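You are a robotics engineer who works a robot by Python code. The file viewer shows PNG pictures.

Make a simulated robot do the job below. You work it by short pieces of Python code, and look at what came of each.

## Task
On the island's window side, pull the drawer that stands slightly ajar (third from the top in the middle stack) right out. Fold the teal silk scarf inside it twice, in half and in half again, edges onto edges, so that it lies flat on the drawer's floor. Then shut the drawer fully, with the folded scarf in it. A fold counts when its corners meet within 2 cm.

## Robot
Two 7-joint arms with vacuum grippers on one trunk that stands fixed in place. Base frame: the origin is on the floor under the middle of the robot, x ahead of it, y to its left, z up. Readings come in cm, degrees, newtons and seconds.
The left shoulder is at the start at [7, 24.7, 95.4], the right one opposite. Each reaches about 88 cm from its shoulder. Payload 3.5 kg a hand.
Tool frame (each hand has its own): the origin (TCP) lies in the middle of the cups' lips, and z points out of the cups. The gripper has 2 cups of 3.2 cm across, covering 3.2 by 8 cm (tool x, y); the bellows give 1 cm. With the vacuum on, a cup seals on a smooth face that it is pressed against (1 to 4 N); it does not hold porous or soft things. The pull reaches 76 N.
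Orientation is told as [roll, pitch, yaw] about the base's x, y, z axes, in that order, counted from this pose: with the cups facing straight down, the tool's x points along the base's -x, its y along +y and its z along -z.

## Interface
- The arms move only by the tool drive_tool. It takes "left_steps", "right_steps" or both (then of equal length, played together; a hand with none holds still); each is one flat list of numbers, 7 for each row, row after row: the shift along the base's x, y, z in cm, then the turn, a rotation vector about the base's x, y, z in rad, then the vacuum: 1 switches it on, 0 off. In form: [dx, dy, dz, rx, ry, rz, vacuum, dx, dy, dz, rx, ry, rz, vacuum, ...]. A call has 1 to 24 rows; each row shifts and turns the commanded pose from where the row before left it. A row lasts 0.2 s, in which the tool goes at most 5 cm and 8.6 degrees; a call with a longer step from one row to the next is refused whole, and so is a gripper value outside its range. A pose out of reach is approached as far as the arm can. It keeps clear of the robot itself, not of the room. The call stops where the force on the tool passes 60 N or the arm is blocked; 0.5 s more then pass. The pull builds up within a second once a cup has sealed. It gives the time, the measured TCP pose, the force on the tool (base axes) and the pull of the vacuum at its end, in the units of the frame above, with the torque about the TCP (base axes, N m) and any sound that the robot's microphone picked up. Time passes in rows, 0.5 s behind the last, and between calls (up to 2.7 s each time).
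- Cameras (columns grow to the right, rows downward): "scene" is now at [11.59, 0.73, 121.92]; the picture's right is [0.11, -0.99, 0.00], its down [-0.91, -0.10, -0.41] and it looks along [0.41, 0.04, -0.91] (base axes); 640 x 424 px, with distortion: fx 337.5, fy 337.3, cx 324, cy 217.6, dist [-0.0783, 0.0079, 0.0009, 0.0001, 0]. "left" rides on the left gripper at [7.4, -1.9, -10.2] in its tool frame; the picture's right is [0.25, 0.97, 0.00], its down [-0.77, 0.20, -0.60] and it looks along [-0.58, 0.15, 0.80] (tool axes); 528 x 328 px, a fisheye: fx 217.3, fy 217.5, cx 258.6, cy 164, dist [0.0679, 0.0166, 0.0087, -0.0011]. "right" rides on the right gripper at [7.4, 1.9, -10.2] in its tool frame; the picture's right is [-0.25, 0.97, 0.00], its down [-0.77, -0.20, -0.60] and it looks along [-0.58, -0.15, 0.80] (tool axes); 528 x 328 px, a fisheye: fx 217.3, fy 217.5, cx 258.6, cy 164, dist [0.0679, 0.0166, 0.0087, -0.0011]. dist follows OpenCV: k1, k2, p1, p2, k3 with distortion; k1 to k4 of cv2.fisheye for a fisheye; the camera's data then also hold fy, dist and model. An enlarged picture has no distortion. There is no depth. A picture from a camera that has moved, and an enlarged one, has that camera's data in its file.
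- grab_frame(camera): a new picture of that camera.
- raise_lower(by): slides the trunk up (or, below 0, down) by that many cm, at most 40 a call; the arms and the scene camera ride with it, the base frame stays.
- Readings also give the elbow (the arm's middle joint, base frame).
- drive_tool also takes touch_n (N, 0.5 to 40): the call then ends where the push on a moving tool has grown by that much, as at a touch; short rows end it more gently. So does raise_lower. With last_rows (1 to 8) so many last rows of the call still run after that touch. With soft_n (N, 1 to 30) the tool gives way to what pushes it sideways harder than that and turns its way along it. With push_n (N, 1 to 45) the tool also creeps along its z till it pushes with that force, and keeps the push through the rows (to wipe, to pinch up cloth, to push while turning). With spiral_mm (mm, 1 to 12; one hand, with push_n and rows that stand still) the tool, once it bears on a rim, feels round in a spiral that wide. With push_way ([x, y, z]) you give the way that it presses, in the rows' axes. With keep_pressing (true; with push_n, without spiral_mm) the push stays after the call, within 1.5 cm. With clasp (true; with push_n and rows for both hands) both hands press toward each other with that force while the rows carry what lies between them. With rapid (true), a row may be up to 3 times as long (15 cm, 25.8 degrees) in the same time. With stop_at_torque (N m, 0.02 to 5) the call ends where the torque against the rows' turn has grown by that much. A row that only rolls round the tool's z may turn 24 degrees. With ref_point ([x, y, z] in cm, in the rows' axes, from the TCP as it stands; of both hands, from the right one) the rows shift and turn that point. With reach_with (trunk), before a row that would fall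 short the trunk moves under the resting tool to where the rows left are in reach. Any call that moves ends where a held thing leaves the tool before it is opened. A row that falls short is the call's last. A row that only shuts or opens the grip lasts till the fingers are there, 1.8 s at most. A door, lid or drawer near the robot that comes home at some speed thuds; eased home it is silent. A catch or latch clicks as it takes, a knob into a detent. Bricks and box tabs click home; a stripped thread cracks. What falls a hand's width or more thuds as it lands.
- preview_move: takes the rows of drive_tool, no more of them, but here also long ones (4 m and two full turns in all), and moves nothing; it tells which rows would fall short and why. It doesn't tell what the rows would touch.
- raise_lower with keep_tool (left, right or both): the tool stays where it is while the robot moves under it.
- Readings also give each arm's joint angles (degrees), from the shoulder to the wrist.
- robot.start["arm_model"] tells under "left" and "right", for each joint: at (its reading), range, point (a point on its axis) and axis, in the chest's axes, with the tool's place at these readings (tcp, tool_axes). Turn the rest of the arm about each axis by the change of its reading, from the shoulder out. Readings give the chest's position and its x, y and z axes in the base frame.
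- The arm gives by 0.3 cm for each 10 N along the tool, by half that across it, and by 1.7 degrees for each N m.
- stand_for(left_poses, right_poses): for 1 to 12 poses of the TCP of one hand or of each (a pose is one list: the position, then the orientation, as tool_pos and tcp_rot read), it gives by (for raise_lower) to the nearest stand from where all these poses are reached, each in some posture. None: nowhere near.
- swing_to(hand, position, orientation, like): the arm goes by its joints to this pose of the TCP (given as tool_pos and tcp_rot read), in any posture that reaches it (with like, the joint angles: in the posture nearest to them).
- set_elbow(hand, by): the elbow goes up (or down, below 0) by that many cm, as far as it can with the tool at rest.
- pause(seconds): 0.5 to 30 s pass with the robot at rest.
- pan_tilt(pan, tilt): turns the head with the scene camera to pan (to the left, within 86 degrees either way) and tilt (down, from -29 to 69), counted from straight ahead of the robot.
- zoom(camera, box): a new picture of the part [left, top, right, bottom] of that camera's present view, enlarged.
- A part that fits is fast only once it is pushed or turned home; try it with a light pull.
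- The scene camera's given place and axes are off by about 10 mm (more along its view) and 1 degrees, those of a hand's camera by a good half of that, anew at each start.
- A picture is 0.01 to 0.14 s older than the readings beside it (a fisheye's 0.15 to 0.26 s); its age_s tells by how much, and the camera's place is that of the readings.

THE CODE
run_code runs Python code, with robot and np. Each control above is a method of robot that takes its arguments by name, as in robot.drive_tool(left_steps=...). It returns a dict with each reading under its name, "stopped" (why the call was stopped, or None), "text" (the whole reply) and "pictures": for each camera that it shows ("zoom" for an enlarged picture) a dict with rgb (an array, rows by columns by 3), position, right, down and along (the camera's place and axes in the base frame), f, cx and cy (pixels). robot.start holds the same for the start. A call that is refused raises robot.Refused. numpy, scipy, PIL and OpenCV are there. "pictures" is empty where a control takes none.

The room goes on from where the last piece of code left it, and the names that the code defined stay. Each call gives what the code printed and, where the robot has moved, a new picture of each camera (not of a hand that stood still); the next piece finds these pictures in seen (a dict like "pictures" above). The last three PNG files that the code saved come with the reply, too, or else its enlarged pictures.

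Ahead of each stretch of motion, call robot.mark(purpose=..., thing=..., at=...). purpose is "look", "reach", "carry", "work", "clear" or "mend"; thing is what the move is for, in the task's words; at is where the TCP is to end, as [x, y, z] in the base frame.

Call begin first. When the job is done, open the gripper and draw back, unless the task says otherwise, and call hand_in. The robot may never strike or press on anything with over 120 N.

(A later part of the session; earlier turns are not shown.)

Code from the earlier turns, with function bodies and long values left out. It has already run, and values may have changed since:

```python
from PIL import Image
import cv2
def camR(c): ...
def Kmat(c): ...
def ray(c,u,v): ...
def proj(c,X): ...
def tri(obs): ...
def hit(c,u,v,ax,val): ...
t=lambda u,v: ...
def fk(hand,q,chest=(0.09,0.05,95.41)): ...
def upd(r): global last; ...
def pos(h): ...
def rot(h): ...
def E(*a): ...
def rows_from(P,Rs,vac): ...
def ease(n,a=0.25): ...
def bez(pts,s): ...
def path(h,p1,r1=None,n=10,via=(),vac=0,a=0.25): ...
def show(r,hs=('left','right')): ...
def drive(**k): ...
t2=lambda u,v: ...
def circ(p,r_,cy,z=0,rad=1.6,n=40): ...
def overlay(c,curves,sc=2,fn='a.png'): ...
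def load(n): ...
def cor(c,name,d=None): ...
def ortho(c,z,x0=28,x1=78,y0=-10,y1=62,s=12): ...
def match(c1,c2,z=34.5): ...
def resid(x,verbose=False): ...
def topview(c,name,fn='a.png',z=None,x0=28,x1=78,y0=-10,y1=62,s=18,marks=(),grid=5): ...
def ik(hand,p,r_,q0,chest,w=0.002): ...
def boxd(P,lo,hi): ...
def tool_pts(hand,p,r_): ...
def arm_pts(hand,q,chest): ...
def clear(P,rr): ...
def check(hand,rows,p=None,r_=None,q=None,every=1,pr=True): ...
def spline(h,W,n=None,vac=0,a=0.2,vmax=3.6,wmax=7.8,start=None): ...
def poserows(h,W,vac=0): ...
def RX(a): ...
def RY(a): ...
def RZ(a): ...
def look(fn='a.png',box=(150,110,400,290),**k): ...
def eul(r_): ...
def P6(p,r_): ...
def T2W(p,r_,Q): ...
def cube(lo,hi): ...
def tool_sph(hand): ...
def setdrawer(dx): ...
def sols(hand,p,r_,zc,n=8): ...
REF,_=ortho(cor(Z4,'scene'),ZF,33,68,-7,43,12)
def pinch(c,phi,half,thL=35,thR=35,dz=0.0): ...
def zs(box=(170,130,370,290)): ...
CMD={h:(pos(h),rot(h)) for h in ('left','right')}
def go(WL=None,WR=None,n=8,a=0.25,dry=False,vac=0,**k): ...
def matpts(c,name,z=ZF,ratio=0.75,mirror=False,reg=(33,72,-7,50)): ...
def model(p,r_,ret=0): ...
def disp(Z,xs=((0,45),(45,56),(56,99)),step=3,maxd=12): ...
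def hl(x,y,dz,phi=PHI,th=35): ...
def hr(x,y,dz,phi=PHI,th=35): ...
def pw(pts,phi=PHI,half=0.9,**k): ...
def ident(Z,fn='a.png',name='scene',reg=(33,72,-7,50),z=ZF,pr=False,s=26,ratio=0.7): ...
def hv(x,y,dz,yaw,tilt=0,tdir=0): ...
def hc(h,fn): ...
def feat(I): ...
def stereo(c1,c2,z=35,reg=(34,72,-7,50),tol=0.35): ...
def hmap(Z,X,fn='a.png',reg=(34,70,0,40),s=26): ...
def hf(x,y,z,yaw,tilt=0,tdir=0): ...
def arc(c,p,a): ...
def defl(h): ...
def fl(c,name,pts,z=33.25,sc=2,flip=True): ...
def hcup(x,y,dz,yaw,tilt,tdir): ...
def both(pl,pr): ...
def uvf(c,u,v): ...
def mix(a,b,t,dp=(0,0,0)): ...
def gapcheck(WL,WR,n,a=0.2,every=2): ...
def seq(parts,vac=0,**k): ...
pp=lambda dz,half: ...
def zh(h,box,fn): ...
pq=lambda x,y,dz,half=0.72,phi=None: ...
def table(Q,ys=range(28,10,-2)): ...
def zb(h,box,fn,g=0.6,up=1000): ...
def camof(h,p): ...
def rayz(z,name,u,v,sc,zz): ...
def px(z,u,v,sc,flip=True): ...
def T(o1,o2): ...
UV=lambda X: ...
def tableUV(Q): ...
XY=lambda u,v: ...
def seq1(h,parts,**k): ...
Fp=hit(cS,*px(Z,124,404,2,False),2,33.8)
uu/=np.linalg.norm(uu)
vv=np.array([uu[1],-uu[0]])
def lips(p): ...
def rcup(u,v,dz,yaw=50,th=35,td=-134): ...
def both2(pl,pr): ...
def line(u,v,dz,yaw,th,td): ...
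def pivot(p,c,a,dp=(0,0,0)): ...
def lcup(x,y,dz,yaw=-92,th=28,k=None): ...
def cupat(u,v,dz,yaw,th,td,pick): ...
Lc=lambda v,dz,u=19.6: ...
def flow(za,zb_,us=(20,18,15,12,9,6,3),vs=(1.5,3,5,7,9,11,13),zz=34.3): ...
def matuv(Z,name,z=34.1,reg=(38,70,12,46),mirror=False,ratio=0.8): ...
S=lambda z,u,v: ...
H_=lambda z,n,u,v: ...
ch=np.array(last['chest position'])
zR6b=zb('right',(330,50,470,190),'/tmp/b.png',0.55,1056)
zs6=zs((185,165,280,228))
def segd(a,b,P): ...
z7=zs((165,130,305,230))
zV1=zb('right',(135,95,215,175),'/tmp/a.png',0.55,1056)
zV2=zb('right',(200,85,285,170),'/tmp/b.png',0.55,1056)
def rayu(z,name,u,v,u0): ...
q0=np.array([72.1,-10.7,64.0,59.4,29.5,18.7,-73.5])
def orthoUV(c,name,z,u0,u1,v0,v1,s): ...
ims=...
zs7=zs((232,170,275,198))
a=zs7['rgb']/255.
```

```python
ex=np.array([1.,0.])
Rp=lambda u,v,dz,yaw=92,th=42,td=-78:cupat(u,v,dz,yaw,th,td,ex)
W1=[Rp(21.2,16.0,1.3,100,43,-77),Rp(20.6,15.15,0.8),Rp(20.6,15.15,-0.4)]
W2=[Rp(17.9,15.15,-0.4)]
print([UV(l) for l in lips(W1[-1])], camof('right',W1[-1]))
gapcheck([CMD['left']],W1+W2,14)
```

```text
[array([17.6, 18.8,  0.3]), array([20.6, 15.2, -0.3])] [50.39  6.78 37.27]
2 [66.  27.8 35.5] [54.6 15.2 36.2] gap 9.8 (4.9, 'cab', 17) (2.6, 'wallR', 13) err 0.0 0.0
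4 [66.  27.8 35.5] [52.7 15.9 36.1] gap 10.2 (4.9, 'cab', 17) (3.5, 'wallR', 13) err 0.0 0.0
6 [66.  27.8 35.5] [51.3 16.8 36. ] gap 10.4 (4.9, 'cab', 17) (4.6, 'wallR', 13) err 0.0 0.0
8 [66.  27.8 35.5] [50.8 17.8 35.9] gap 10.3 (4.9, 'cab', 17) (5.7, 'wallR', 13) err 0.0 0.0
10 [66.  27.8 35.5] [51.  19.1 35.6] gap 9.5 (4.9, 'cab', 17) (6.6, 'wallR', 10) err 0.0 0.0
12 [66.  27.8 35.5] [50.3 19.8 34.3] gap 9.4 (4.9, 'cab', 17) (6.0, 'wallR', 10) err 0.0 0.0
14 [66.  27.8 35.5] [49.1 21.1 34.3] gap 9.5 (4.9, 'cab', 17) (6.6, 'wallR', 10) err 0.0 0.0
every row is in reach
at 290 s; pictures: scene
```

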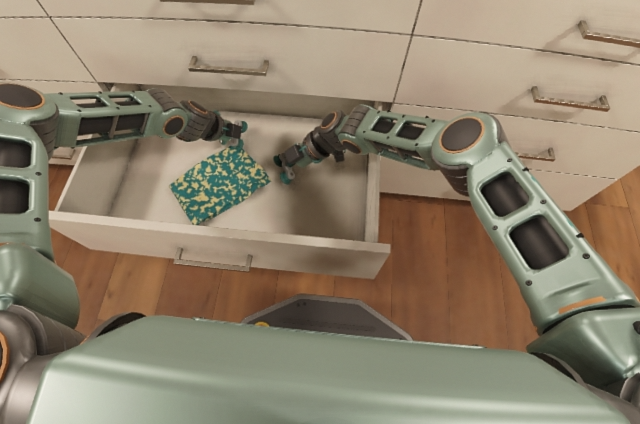

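```python
robot.mark(purpose='work',thing='teal silk scarf',at=[float(x) for x in W2[-1][0]])
r=seq1('right',[(W1,10),(W2,8)])
z8=zs((165,130,305,230)); Image.fromarray(z8['rgb']).resize((1280,844),Image.LANCZOS).save('/tmp/a.png'); flow(z7,z8,vs=(3,5,7,9,11,13,15))
zR8=zb('right',(100,50,260,210),'/tmp/b.png',0.55,1056)
zL8=zb('left',(60,150,190,280),'/tmp/c.png',0.6,1056)
```

```text
t 293.4 stopped None chest [0.05, 0.06, 80.35] []
  right [49.03, 20.9, 34.28] [9.0, -41.3, 88.4] F [-0.7, -0.7, 0.8] T [-0.01, -0.01, 0.03] pull 0.1 q [72.0, -11.2, 58.7, 53.4, 19.8, -21.7, -103.9] el [39.28, -15.03, 68.06]
u\v (3, 5, 7, 9, 11, 13, 15)
20  -0.0, 0.1   -0.1, 0.2   -0.2, 0.1?  -0.3, 0.3?   0.6,-4.6?  -0.6,-1.4?  -2.5, 3.4?
18  -0.0, 0.0   -0.1, 0.1   -0.1, 0.0   -0.2,-0.0?   1.7,-1.7?   1.7,-1.7?   3.6, 0.5?
15  -0.1,-0.0   -0.1,-0.0   -0.1,-0.2   -0.1,-0.4   -0.1,-0.5?  -0.1,-0.4?  -2.8, 1.6?
12  -0.1,-0.2   -0.1,-0.2   -0.1,-0.3   -0.1,-0.3   -0.0,-0.2   -0.0,-0.1    0.0,-0.1 
9  -0.0,-0.1   -0.0,-0.1   -0.0,-0.1   -0.0,-0.1   -0.0,-0.1    0.0,-0.1    0.0,-0.1 
6  -0.0,-0.1   -0.0,-0.0   -0.0,-0.0   -0.0,-0.0   -0.0,-0.0    0.0,-0.0    0.0,-0.0 
3  -0.0,-0.0   -0.0,-0.0   -0.0,-0.0   -0.0,-0.0   -0.0,-0.0    0.0,-0.0    0.0,-0.0
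at 294 s; pictures: scene, right, a.png, b.png, c.png
```

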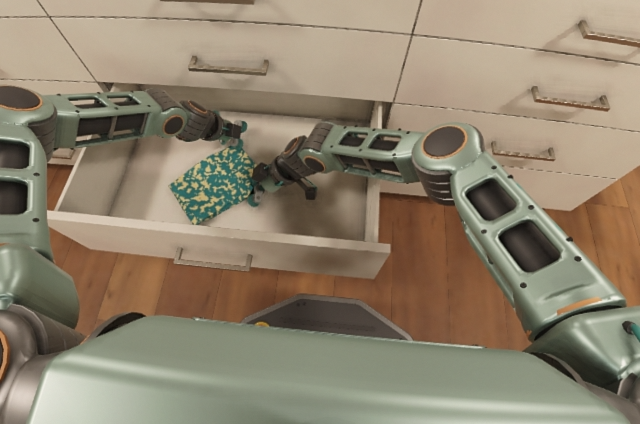

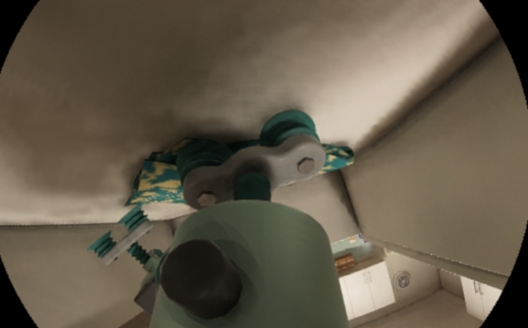

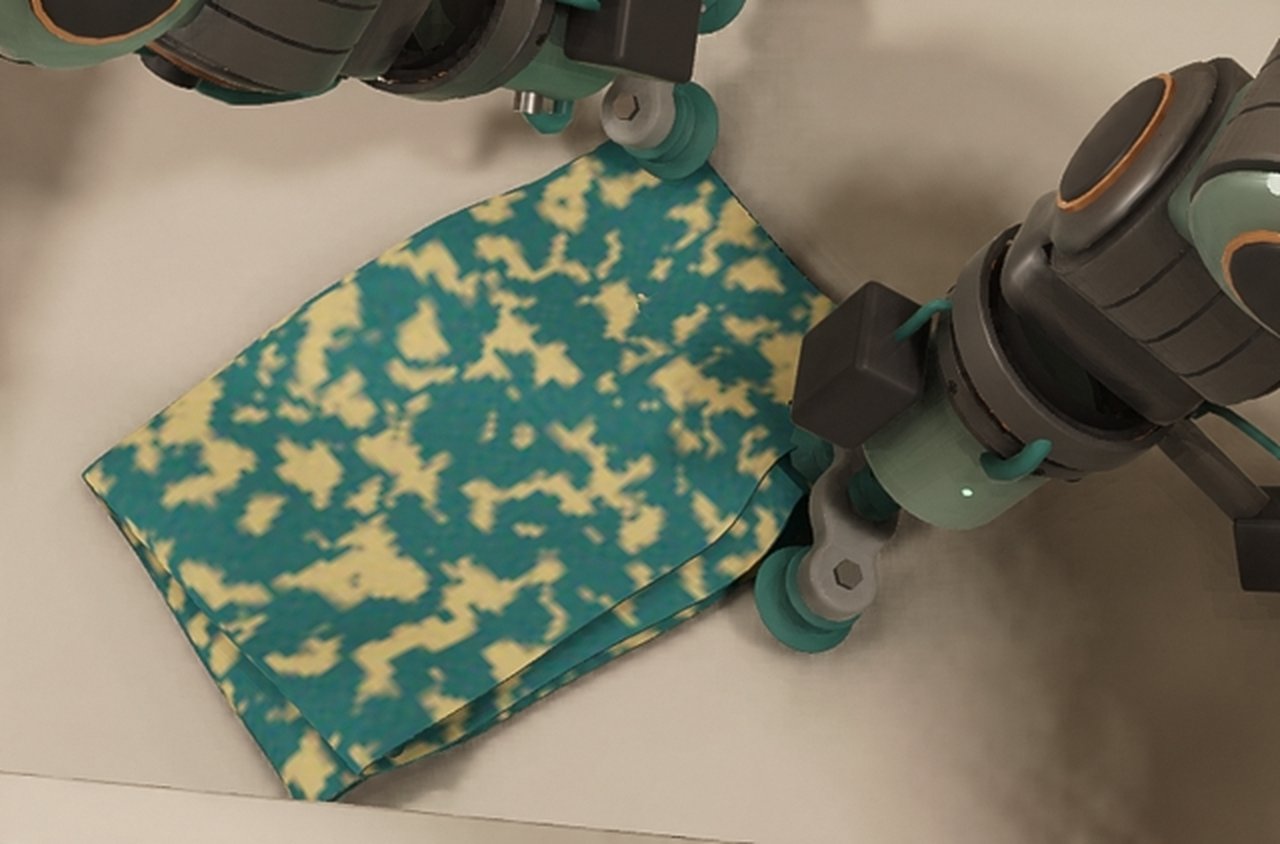

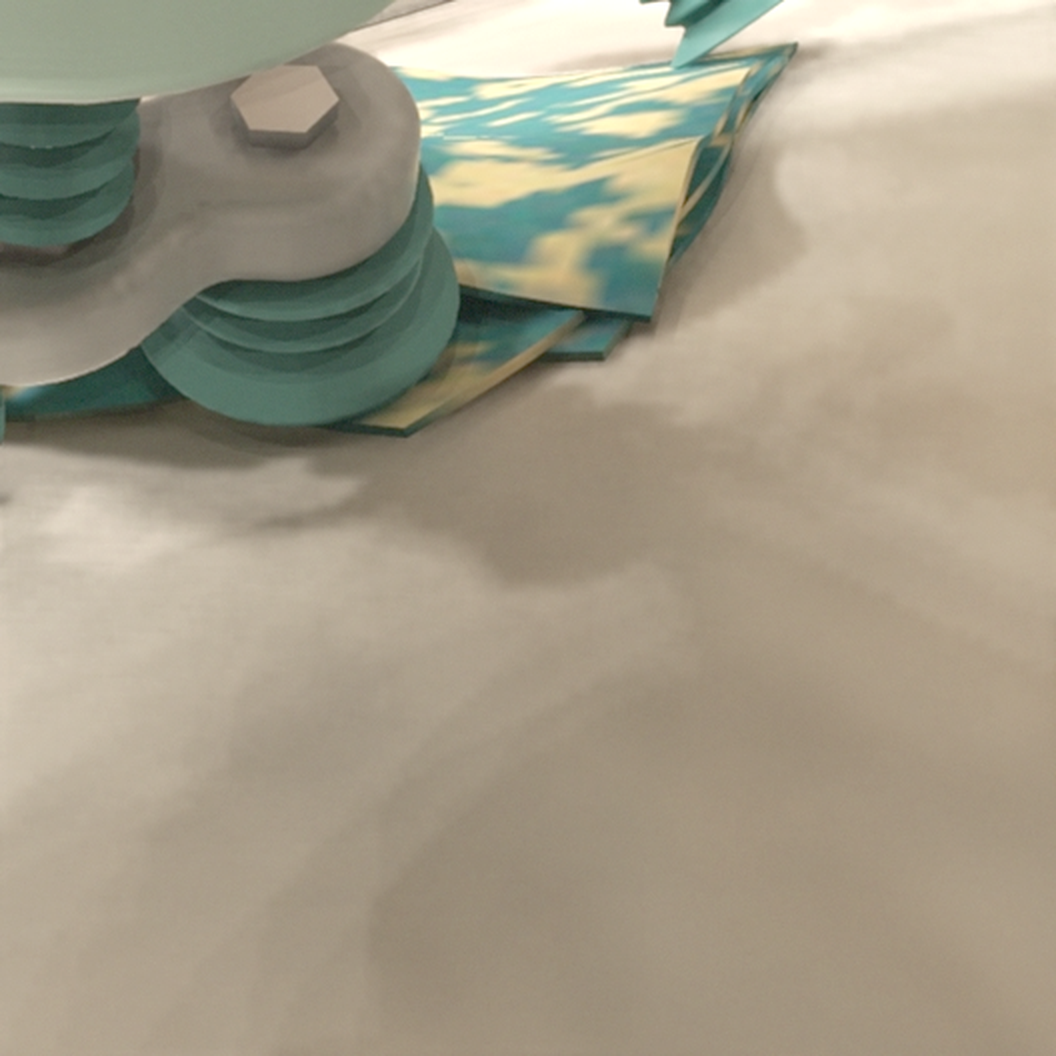

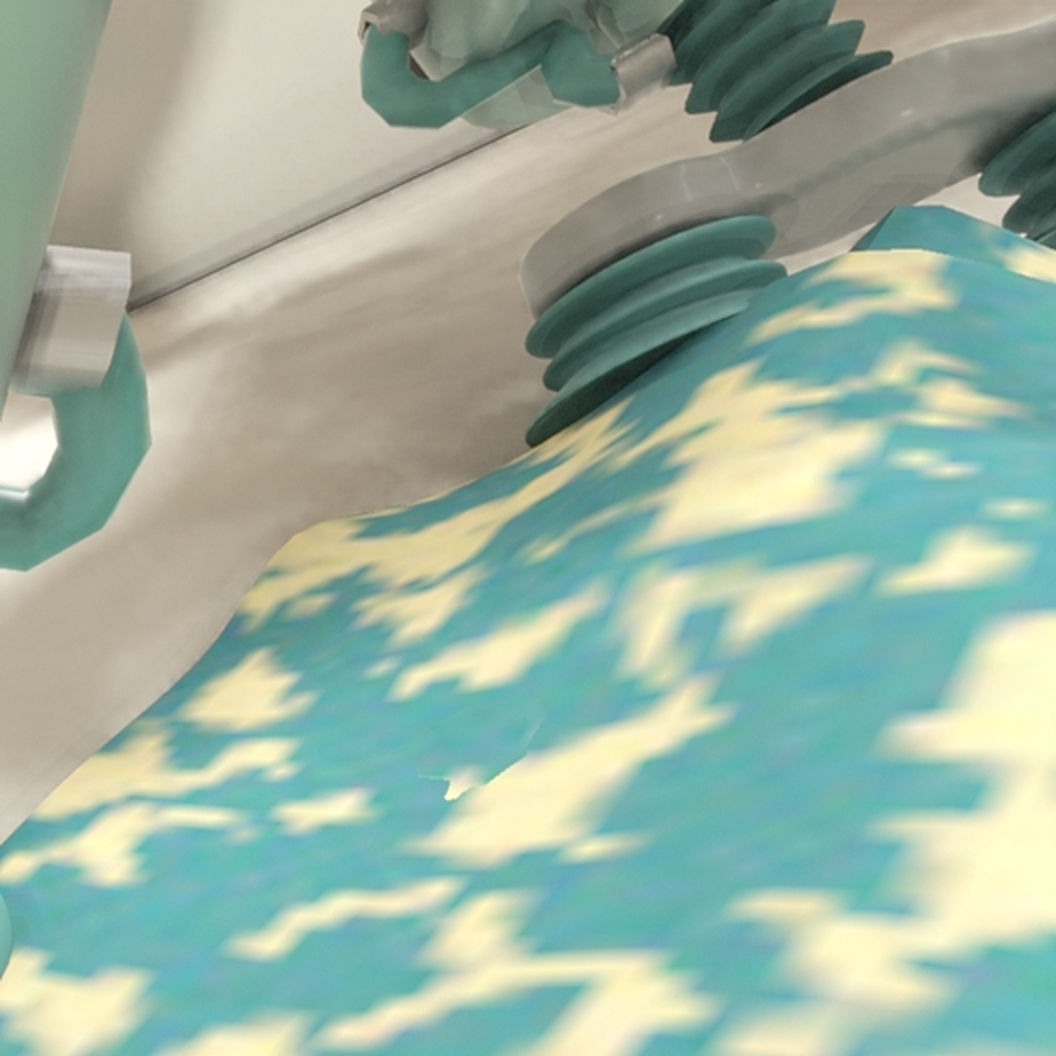

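```python
for nm,p,z_ in (('low tip',(605,350),33.5),('TR',(650,316),33.9),('BR',(408,428),33.5),('BR edge',(580,316),33.75)): print(nm,UV(rayz(zR8,'right',*p,2,z_)),UV(rayz(zR8,'right',*p,2,z_+0.25)))
zR8b=zb('right',(140,130,205,195),'/tmp/a.png',0.4,1056)
```

```text
low tip [20.4 14.3  0.2] [20.5 14.9  0.5]
TR [20.8 14.6  0.6] [21.  15.2  0.9]
BR [19.2 16.   0.2] [19.4 16.5  0.5]
BR edge [20.1 14.1  0.5] [20.3 14.8  0.7]
at 294 s; pictures: a.png
```

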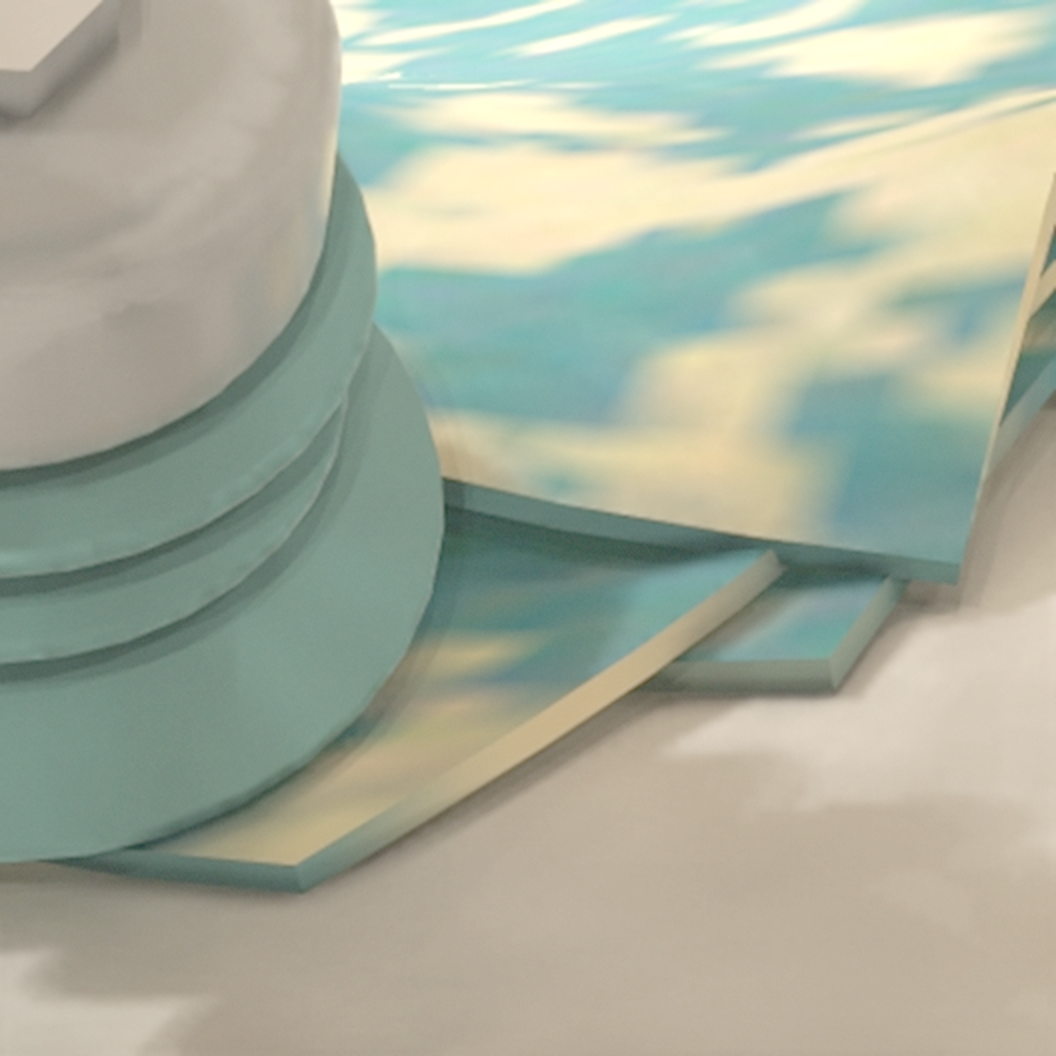

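```python
zR8c=zb('right',(205,115,285,195),'/tmp/a.png',0.35,1056)
zs8=zs((232,172,275,200)); a=zs8['rgb']/255.; Image.fromarray((255*np.clip(a/np.percentile(a,99),0,1)**0.4).astype(np.uint8)).resize((1280,844),Image.LANCZOS).save('/tmp/b.png')
f=lambda a:cv2.resize(a,None,fx=6,fy=6,interpolation=cv2.INTER_CUBIC)
Image.fromarray(np.hstack([f(REF[20:130,30:130]),f(REF[20:130,490:590])])).save('/tmp/c.png')
```

```text
at 294 s; pictures: a.png, b.png, c.png
```

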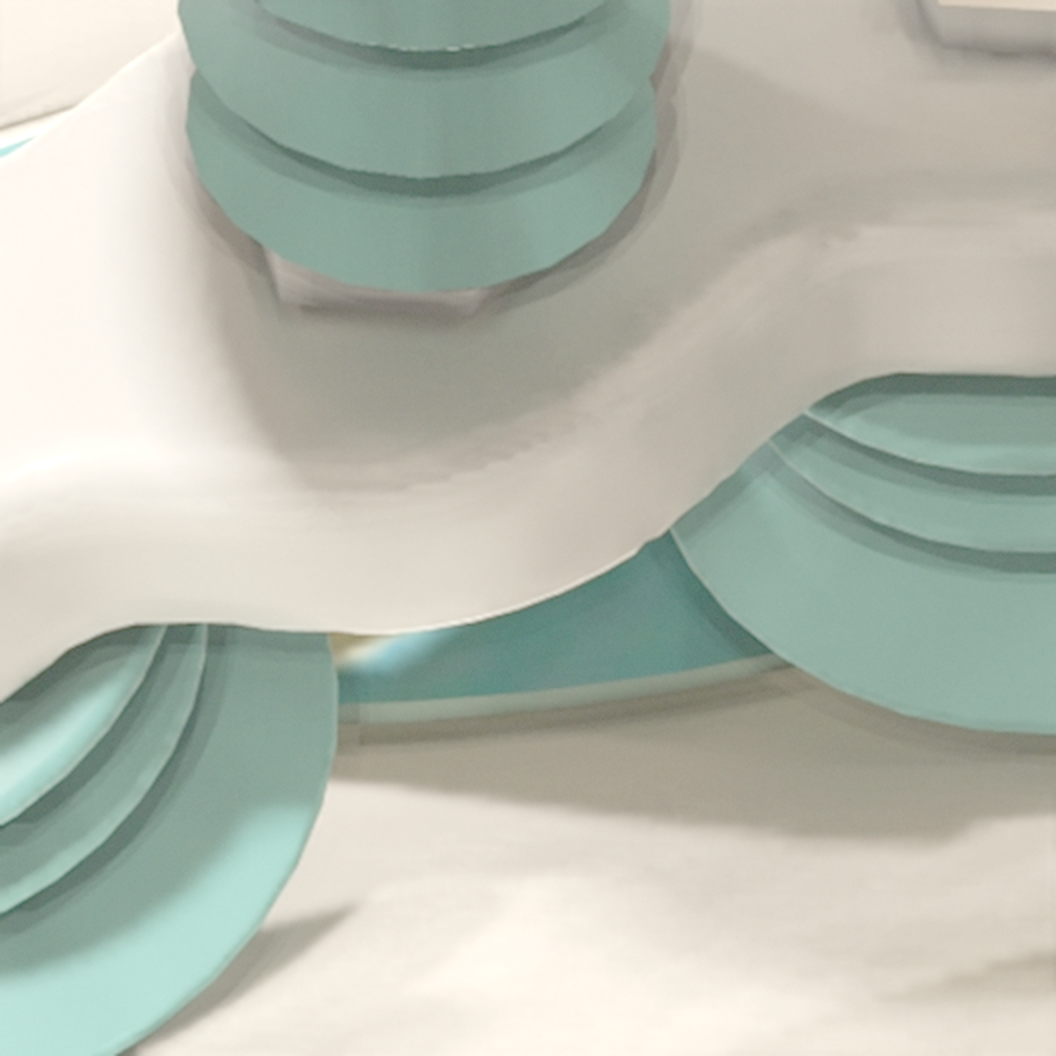

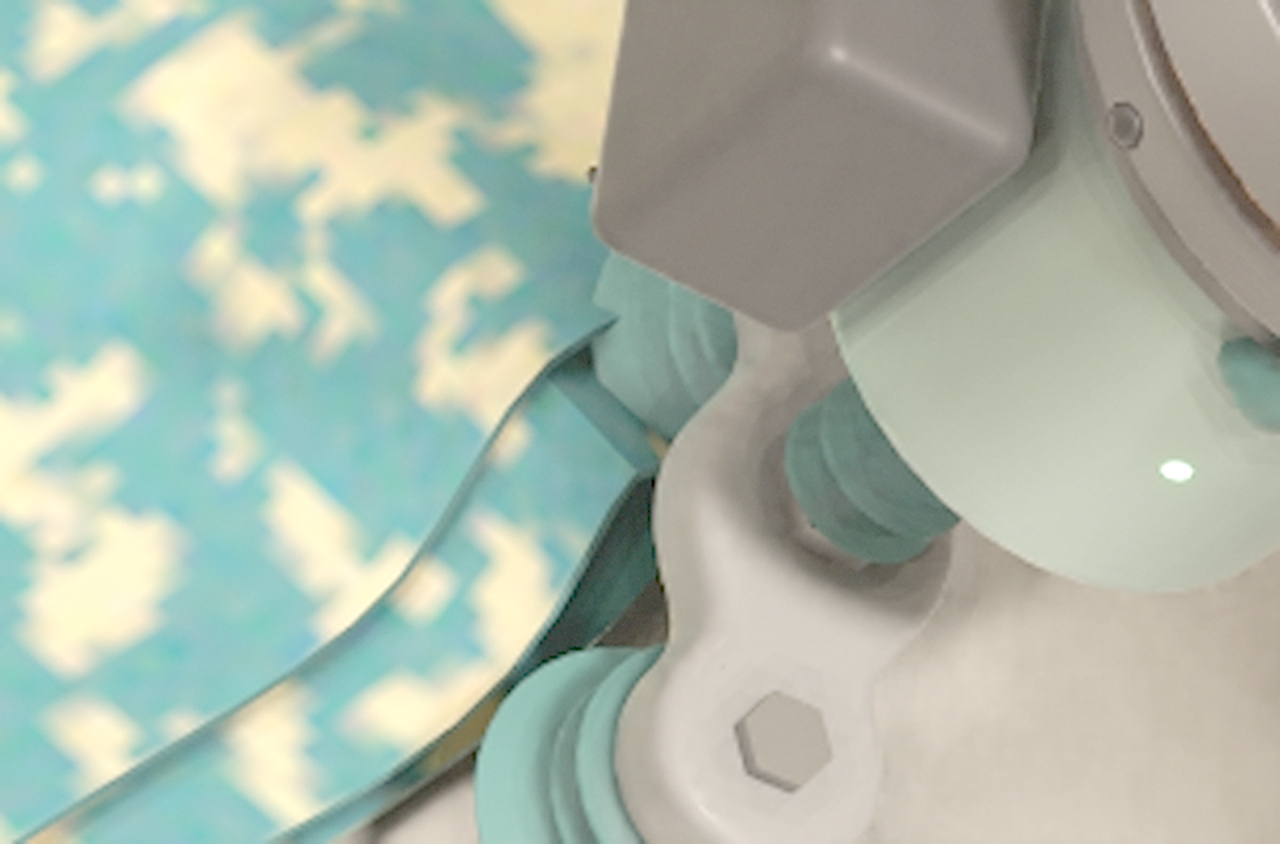

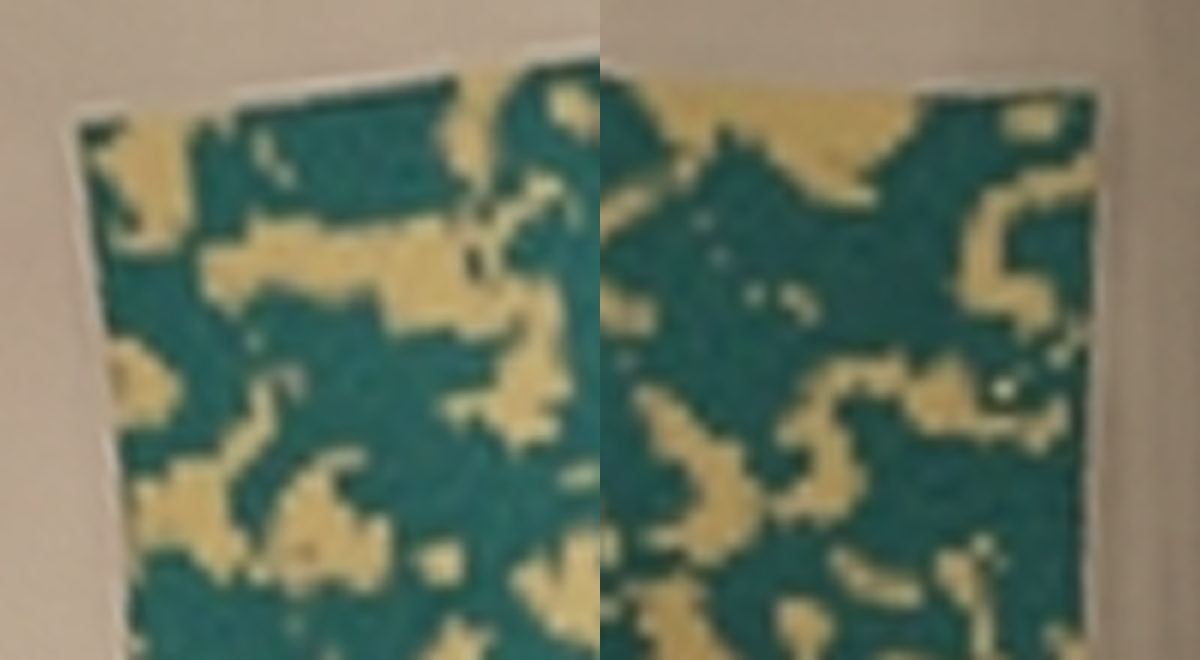

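```python
for p in ((340,705),(550,692),(770,655),(340,650)): print(UV(rayz(zR8c,'right',*p,2,33.4)))
a=orthoUV(zR6b,'right',33.55,5,21,12.5,17.5,75); b=orthoUV(zs6,'scene',33.55,5,21,12.5,17.5,75)
# BL reference: corner at right, hem at the bottom
c=REF[20:100,0:260][::-1,::-1]; c=cv2.resize(c,None,fx=75/12,fy=75/12,interpolation=cv2.INTER_CUBIC)
c=c[:,-1200-200:-200]
Image.fromarray(np.vstack([a,b,c])).save('/tmp/a.png')
```

```text
[14.  15.6  0.1]
[15.2 15.4  0.1]
[16.2 15.   0.1]
[13.4 14.9  0.1]
at 294 s; pictures: a.png
```

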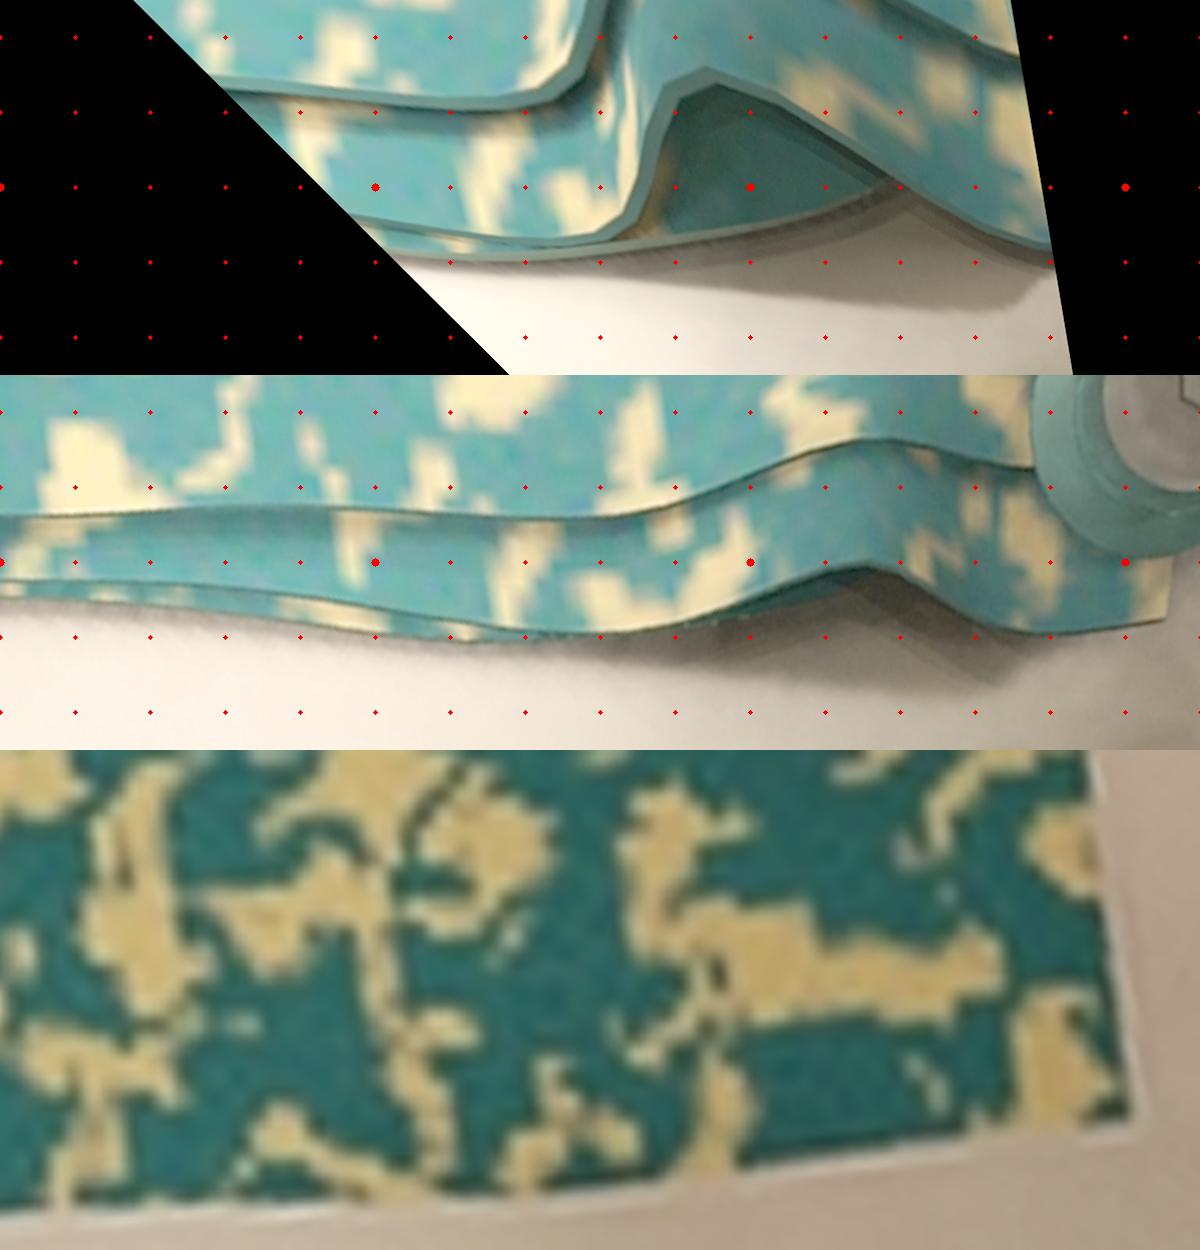

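```python
def lowat(u,v,dz,yaw,th,td):
    p=hv(0,0,dz,yaw,th,td); l=min(lips(p),key=lambda q:q[2]); return (p[0]+np.r_[XY(u,v)-l[:2],0],p[1])
def roll(c,dz,yaw,th,td,dist,td1=None,th1=None,dz1=None,n=8):
    """roll the low cup without slip by dist along td+90 deg; returns poses and the end state"""
    td1=td if td1 is None else td1; th1=th if th1 is None else th1; dz1=dz if dz1 is None else dz1
    X=XY(*c); W=[]; y=yaw
    for i in range(1,n+1):
        a0=td+(td1-td)*(i-1)/n; a1=td+(td1-td)*i/n; s=dist/n
        y+=(a1-a0)-np.degrees(s/1.6)
        am=np.radians((a0+a1)/2+90); X=X+s*np.array([np.cos(am),np.sin(am)])
        cu=((X-Fp[:2])@uu,(X-Fp[:2])@vv); W.append(lowat(*cu,dz+(dz1-dz)*i/n,y,th+(th1-th)*i/n,a1))
    return W,(cu,dz1,y,th1,td1)
Wp=[lowat(18.65,13.85,-0.45,92,42,-78)]
Wr1,st1=roll((18.65,13.95),-0.45,92,42,-78,1.0,td1=-68,dz1=-0.6,n=4)
Wr2,st2=roll(*st1,1.3,n=6)
print(st1,st2)
gapcheck([CMD['left']],Wp+Wr1+Wr2,16)
for w in (Wp[0],Wr1[-1],Wr2[-1]): print([UV(l) for l in lips(w)],camof('right',w).round(1))
```

```text
((np.float64(19.101415906187402), np.float64(13.059019615856297)), -0.6, np.float64(66.19013780432357), 42, -68) ((np.float64(19.585649211524725), np.float64(11.852571064942442)), -0.6, np.float64(19.63731694994418), 42, -68)
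2 [66.  27.8 35.5] [50.6 21.5 34.3] gap 8.1 (4.9, 'cab', 17) (7.0, 'wallR', 10) err 0.0 0.0
4 [66.  27.8 35.5] [50.9 21.8 34.6] gap 6.8 (4.9, 'cab', 17) (7.7, 'wallR', 9) err 0.0 0.0
6 [66.  27.8 35.5] [51.4 22.2 34.9] gap 5.3 (4.9, 'cab', 17) (6.5, 'cab', 17) err 0.0 0.0
8 [66.  27.8 35.5] [52.  22.7 35.2] gap 4.1 (4.9, 'cab', 17) (5.6, 'cab', 8) err 0.0 0.1
10 [66.  27.8 35.5] [52.6 23.1 35.3] gap 3.3 (4.9, 'cab', 17) (5.0, 'cab', 8) err 0.0 0.6
12 [66.  27.8 35.5] [53.3 23.6 35.4] gap 2.8 (4.9, 'cab', 17) (4.3, 'cab', 8) err 0.0 1.1
14 [66.  27.8 35.5] [54.  23.9 35.5] gap 2.6 (4.9, 'cab', 17) (3.6, 'cab', 8) err 0.0 1.6
16 [66.  27.8 35.5] [54.3 24.  35.5] gap 2.6 (4.9, 'cab', 17) (3.4, 'cab', 8) err 0.0 1.8
right hand would fall short: row 8, 9, 10, 11, 12, 13, 14, 15 (row 8: the arm would meet the robot's body; short by 0.2 cm and 3.0 degrees; the last pose is in reach with the trunk moved by -10.0 cm; with reach_with the robot looks for a place from which the rows are in reach)
[array([15.6, 17.5,  0.2]), array([18.7, 13.8, -0.3])] [50.   9.1 37.2]
[array([15.5, 15.2,  1.8]), array([19.1, 13.1, -0.5])] [49.1 11.  40.1]
[array([16.4, 10.3,  2.7]), array([19.6, 11.9, -0.5])] [49.4 16.4 44.5]
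at 294 s; pictures: scene
```

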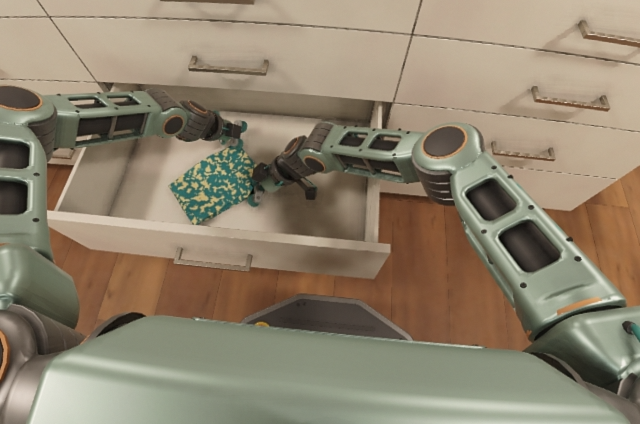

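```python
robot.mark(purpose='work',thing='teal silk scarf',at=[float(x) for x in Wp[-1][0]])
Wp=[lowat(18.7,13.85,-0.45,92,43,-78)]
r=go(WR=Wp,n=5)
z9=zs((165,130,305,230)); Image.fromarray(z9['rgb']).resize((1280,844),Image.LANCZOS).save('/tmp/a.png'); flow(z8,z9,vs=(3,5,7,9,11,13,15))
zR9=zb('right',(130,110,240,220),'/tmp/b.png',0.45,1056)
zL9=zb('left',(60,150,190,280),'/tmp/c.png',0.6,1056)
```

```text
t 294.8 stopped None chest [0.04, 0.05, 80.35] []
  right [50.53, 21.15, 34.38] [9.1, -42.2, 88.2] F [-1.1, -0.8, 1.1] T [-0.05, -0.04, -0.02] pull 0.1 q [71.4, -12.8, 58.1, 48.2, 18.9, -25.6, -104.4] el [38.76, -14.21, 67.88]
u\v (3, 5, 7, 9, 11, 13, 15)
20   0.0,-0.2    0.2,-0.4    0.2,-0.5    0.4,-0.9?   0.7,-1.2    1.0,-1.2    1.1,-1.2 
18  -0.0,-0.0    0.0,-0.1    0.2,-0.4    0.4,-0.8    0.4,-0.6    0.8,-1.3    1.0,-1.2 
15   0.0,-0.0    0.0,-0.0    0.1,-0.0    0.2,-0.2    0.3,-0.3    0.4,-0.7?   0.3,-0.6?
12   0.0, 0.0    0.0,-0.0    0.1,-0.0    0.1,-0.1    0.1,-0.1    0.1,-0.2    0.1,-0.3 
9   0.0, 0.0    0.0,-0.0    0.0,-0.0    0.0,-0.0    0.0,-0.0    0.1,-0.0    0.1,-0.1 
6  -0.0,-0.0   -0.0,-0.0    0.0,-0.0    0.0,-0.0    0.0,-0.0    0.1,-0.0    0.1,-0.0 
3  -0.0,-0.1    0.0,-0.2    0.1,-0.3    0.1,-0.3    0.0, 0.0    0.0, 0.1    0.1, 0.0
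at 295 s; pictures: scene, right, a.png, b.png, c.png
```

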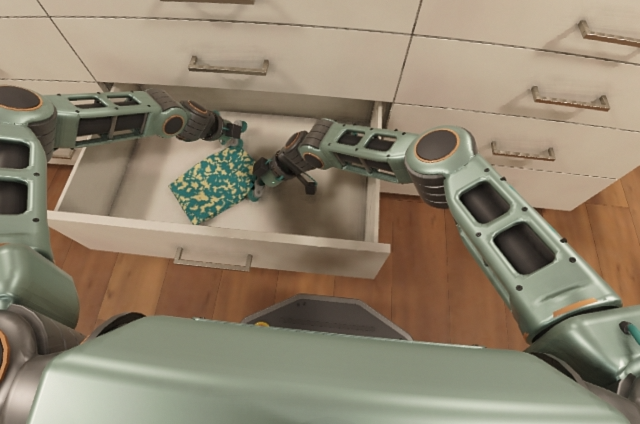

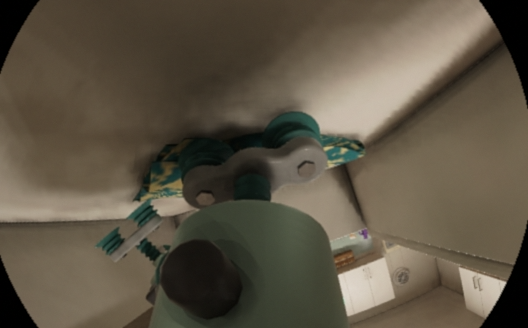

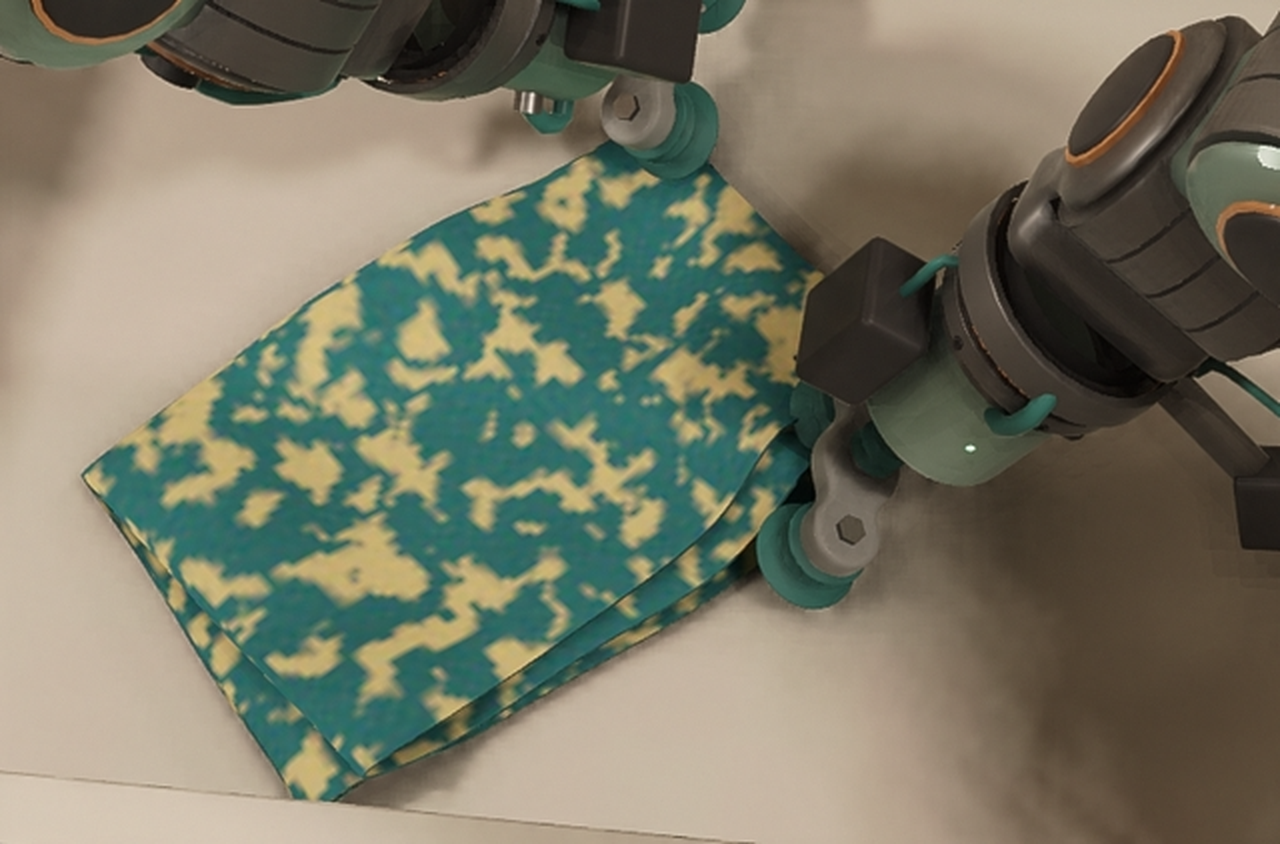

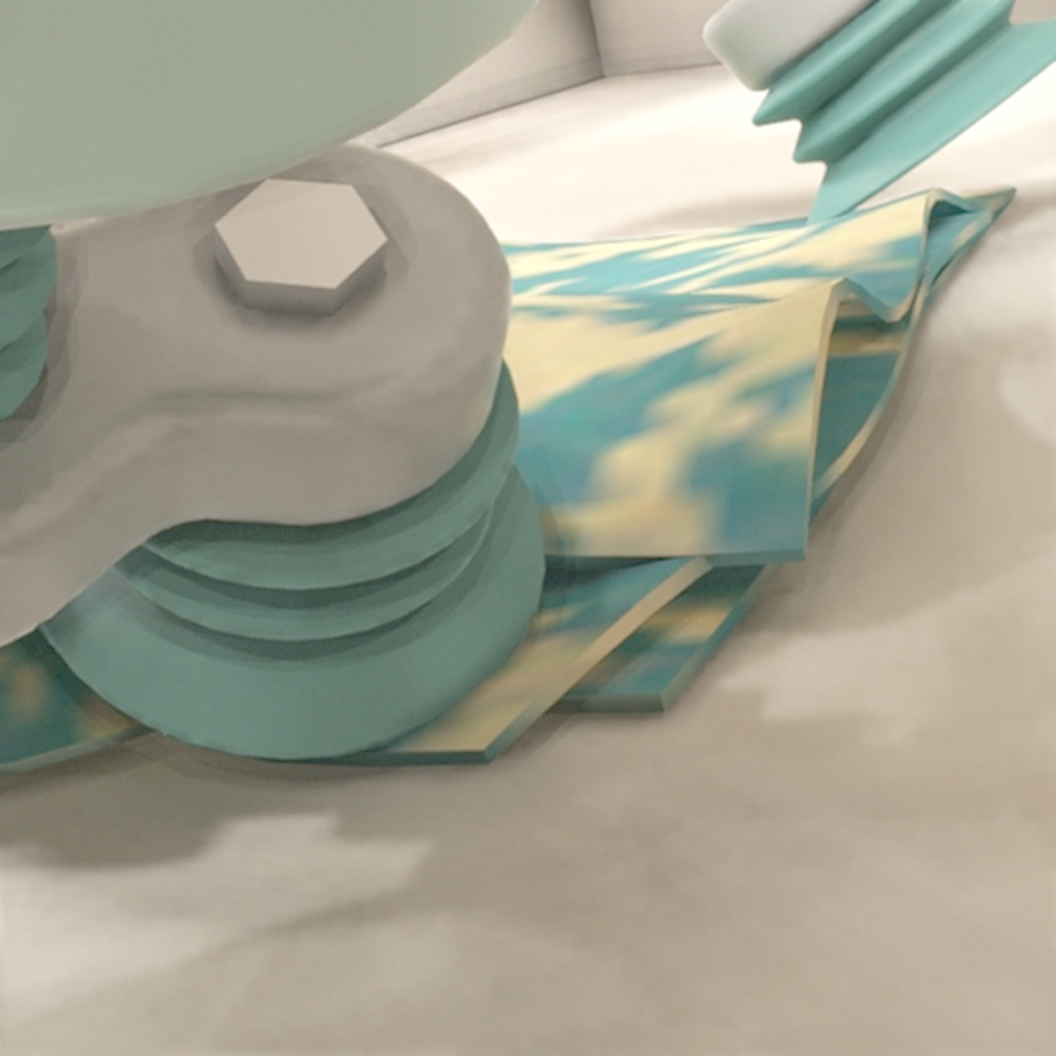

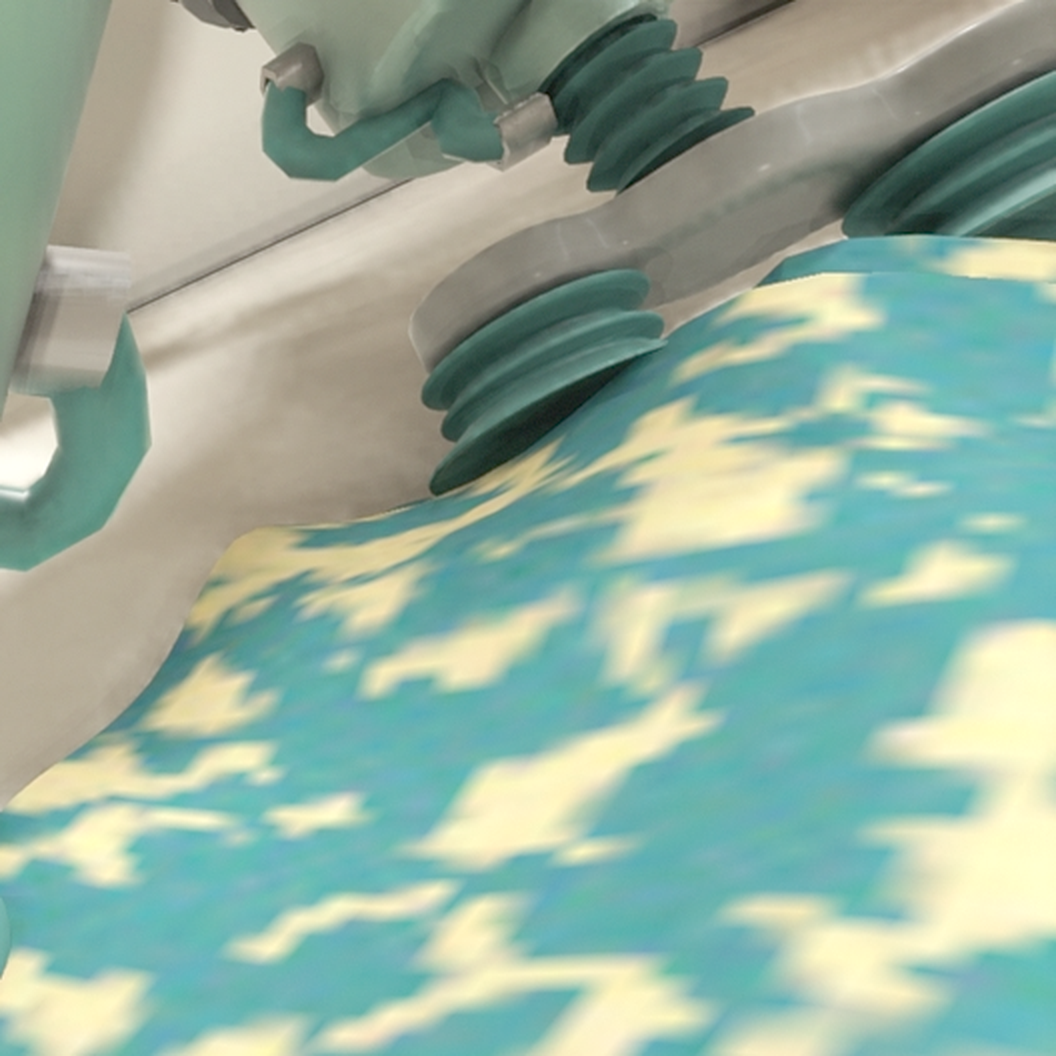

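```python
for nm,p,z_ in (('TL',(663,695),33.32),('TR',(805,550),33.7),('TR',(805,550),34.0),('BR',(487,752),33.32),('BLhem',(0,762),33.4),('BLhem',(135,722),33.4),('BLspot',(35,690),33.4)): print(nm,UV(rayz(zR9,'right',*p,2,z_)))
zR9b=zb('right',(195,115,265,185),'/tmp/a.png',0.35,1056)
zR9c=zb('right',(135,125,205,195),'/tmp/b.png',0.4,1056)
print([UV(l) for l in lips((pos('right'),rot('right')))])
```

```text
TL [20.6 13.7  0. ]
TR [21.1 12.5  0.4]
TR [21.3 13.4  0.7]
BR [19.8 14.5  0. ]
BLhem [16.6 14.9  0.1]
BLhem [17.3 14.2  0.1]
BLspot [16.1 13.7  0.1]
[array([15.8, 17.8,  0.3]), array([18.8, 14.1, -0.3])]
at 295 s; pictures: a.png, b.png
```

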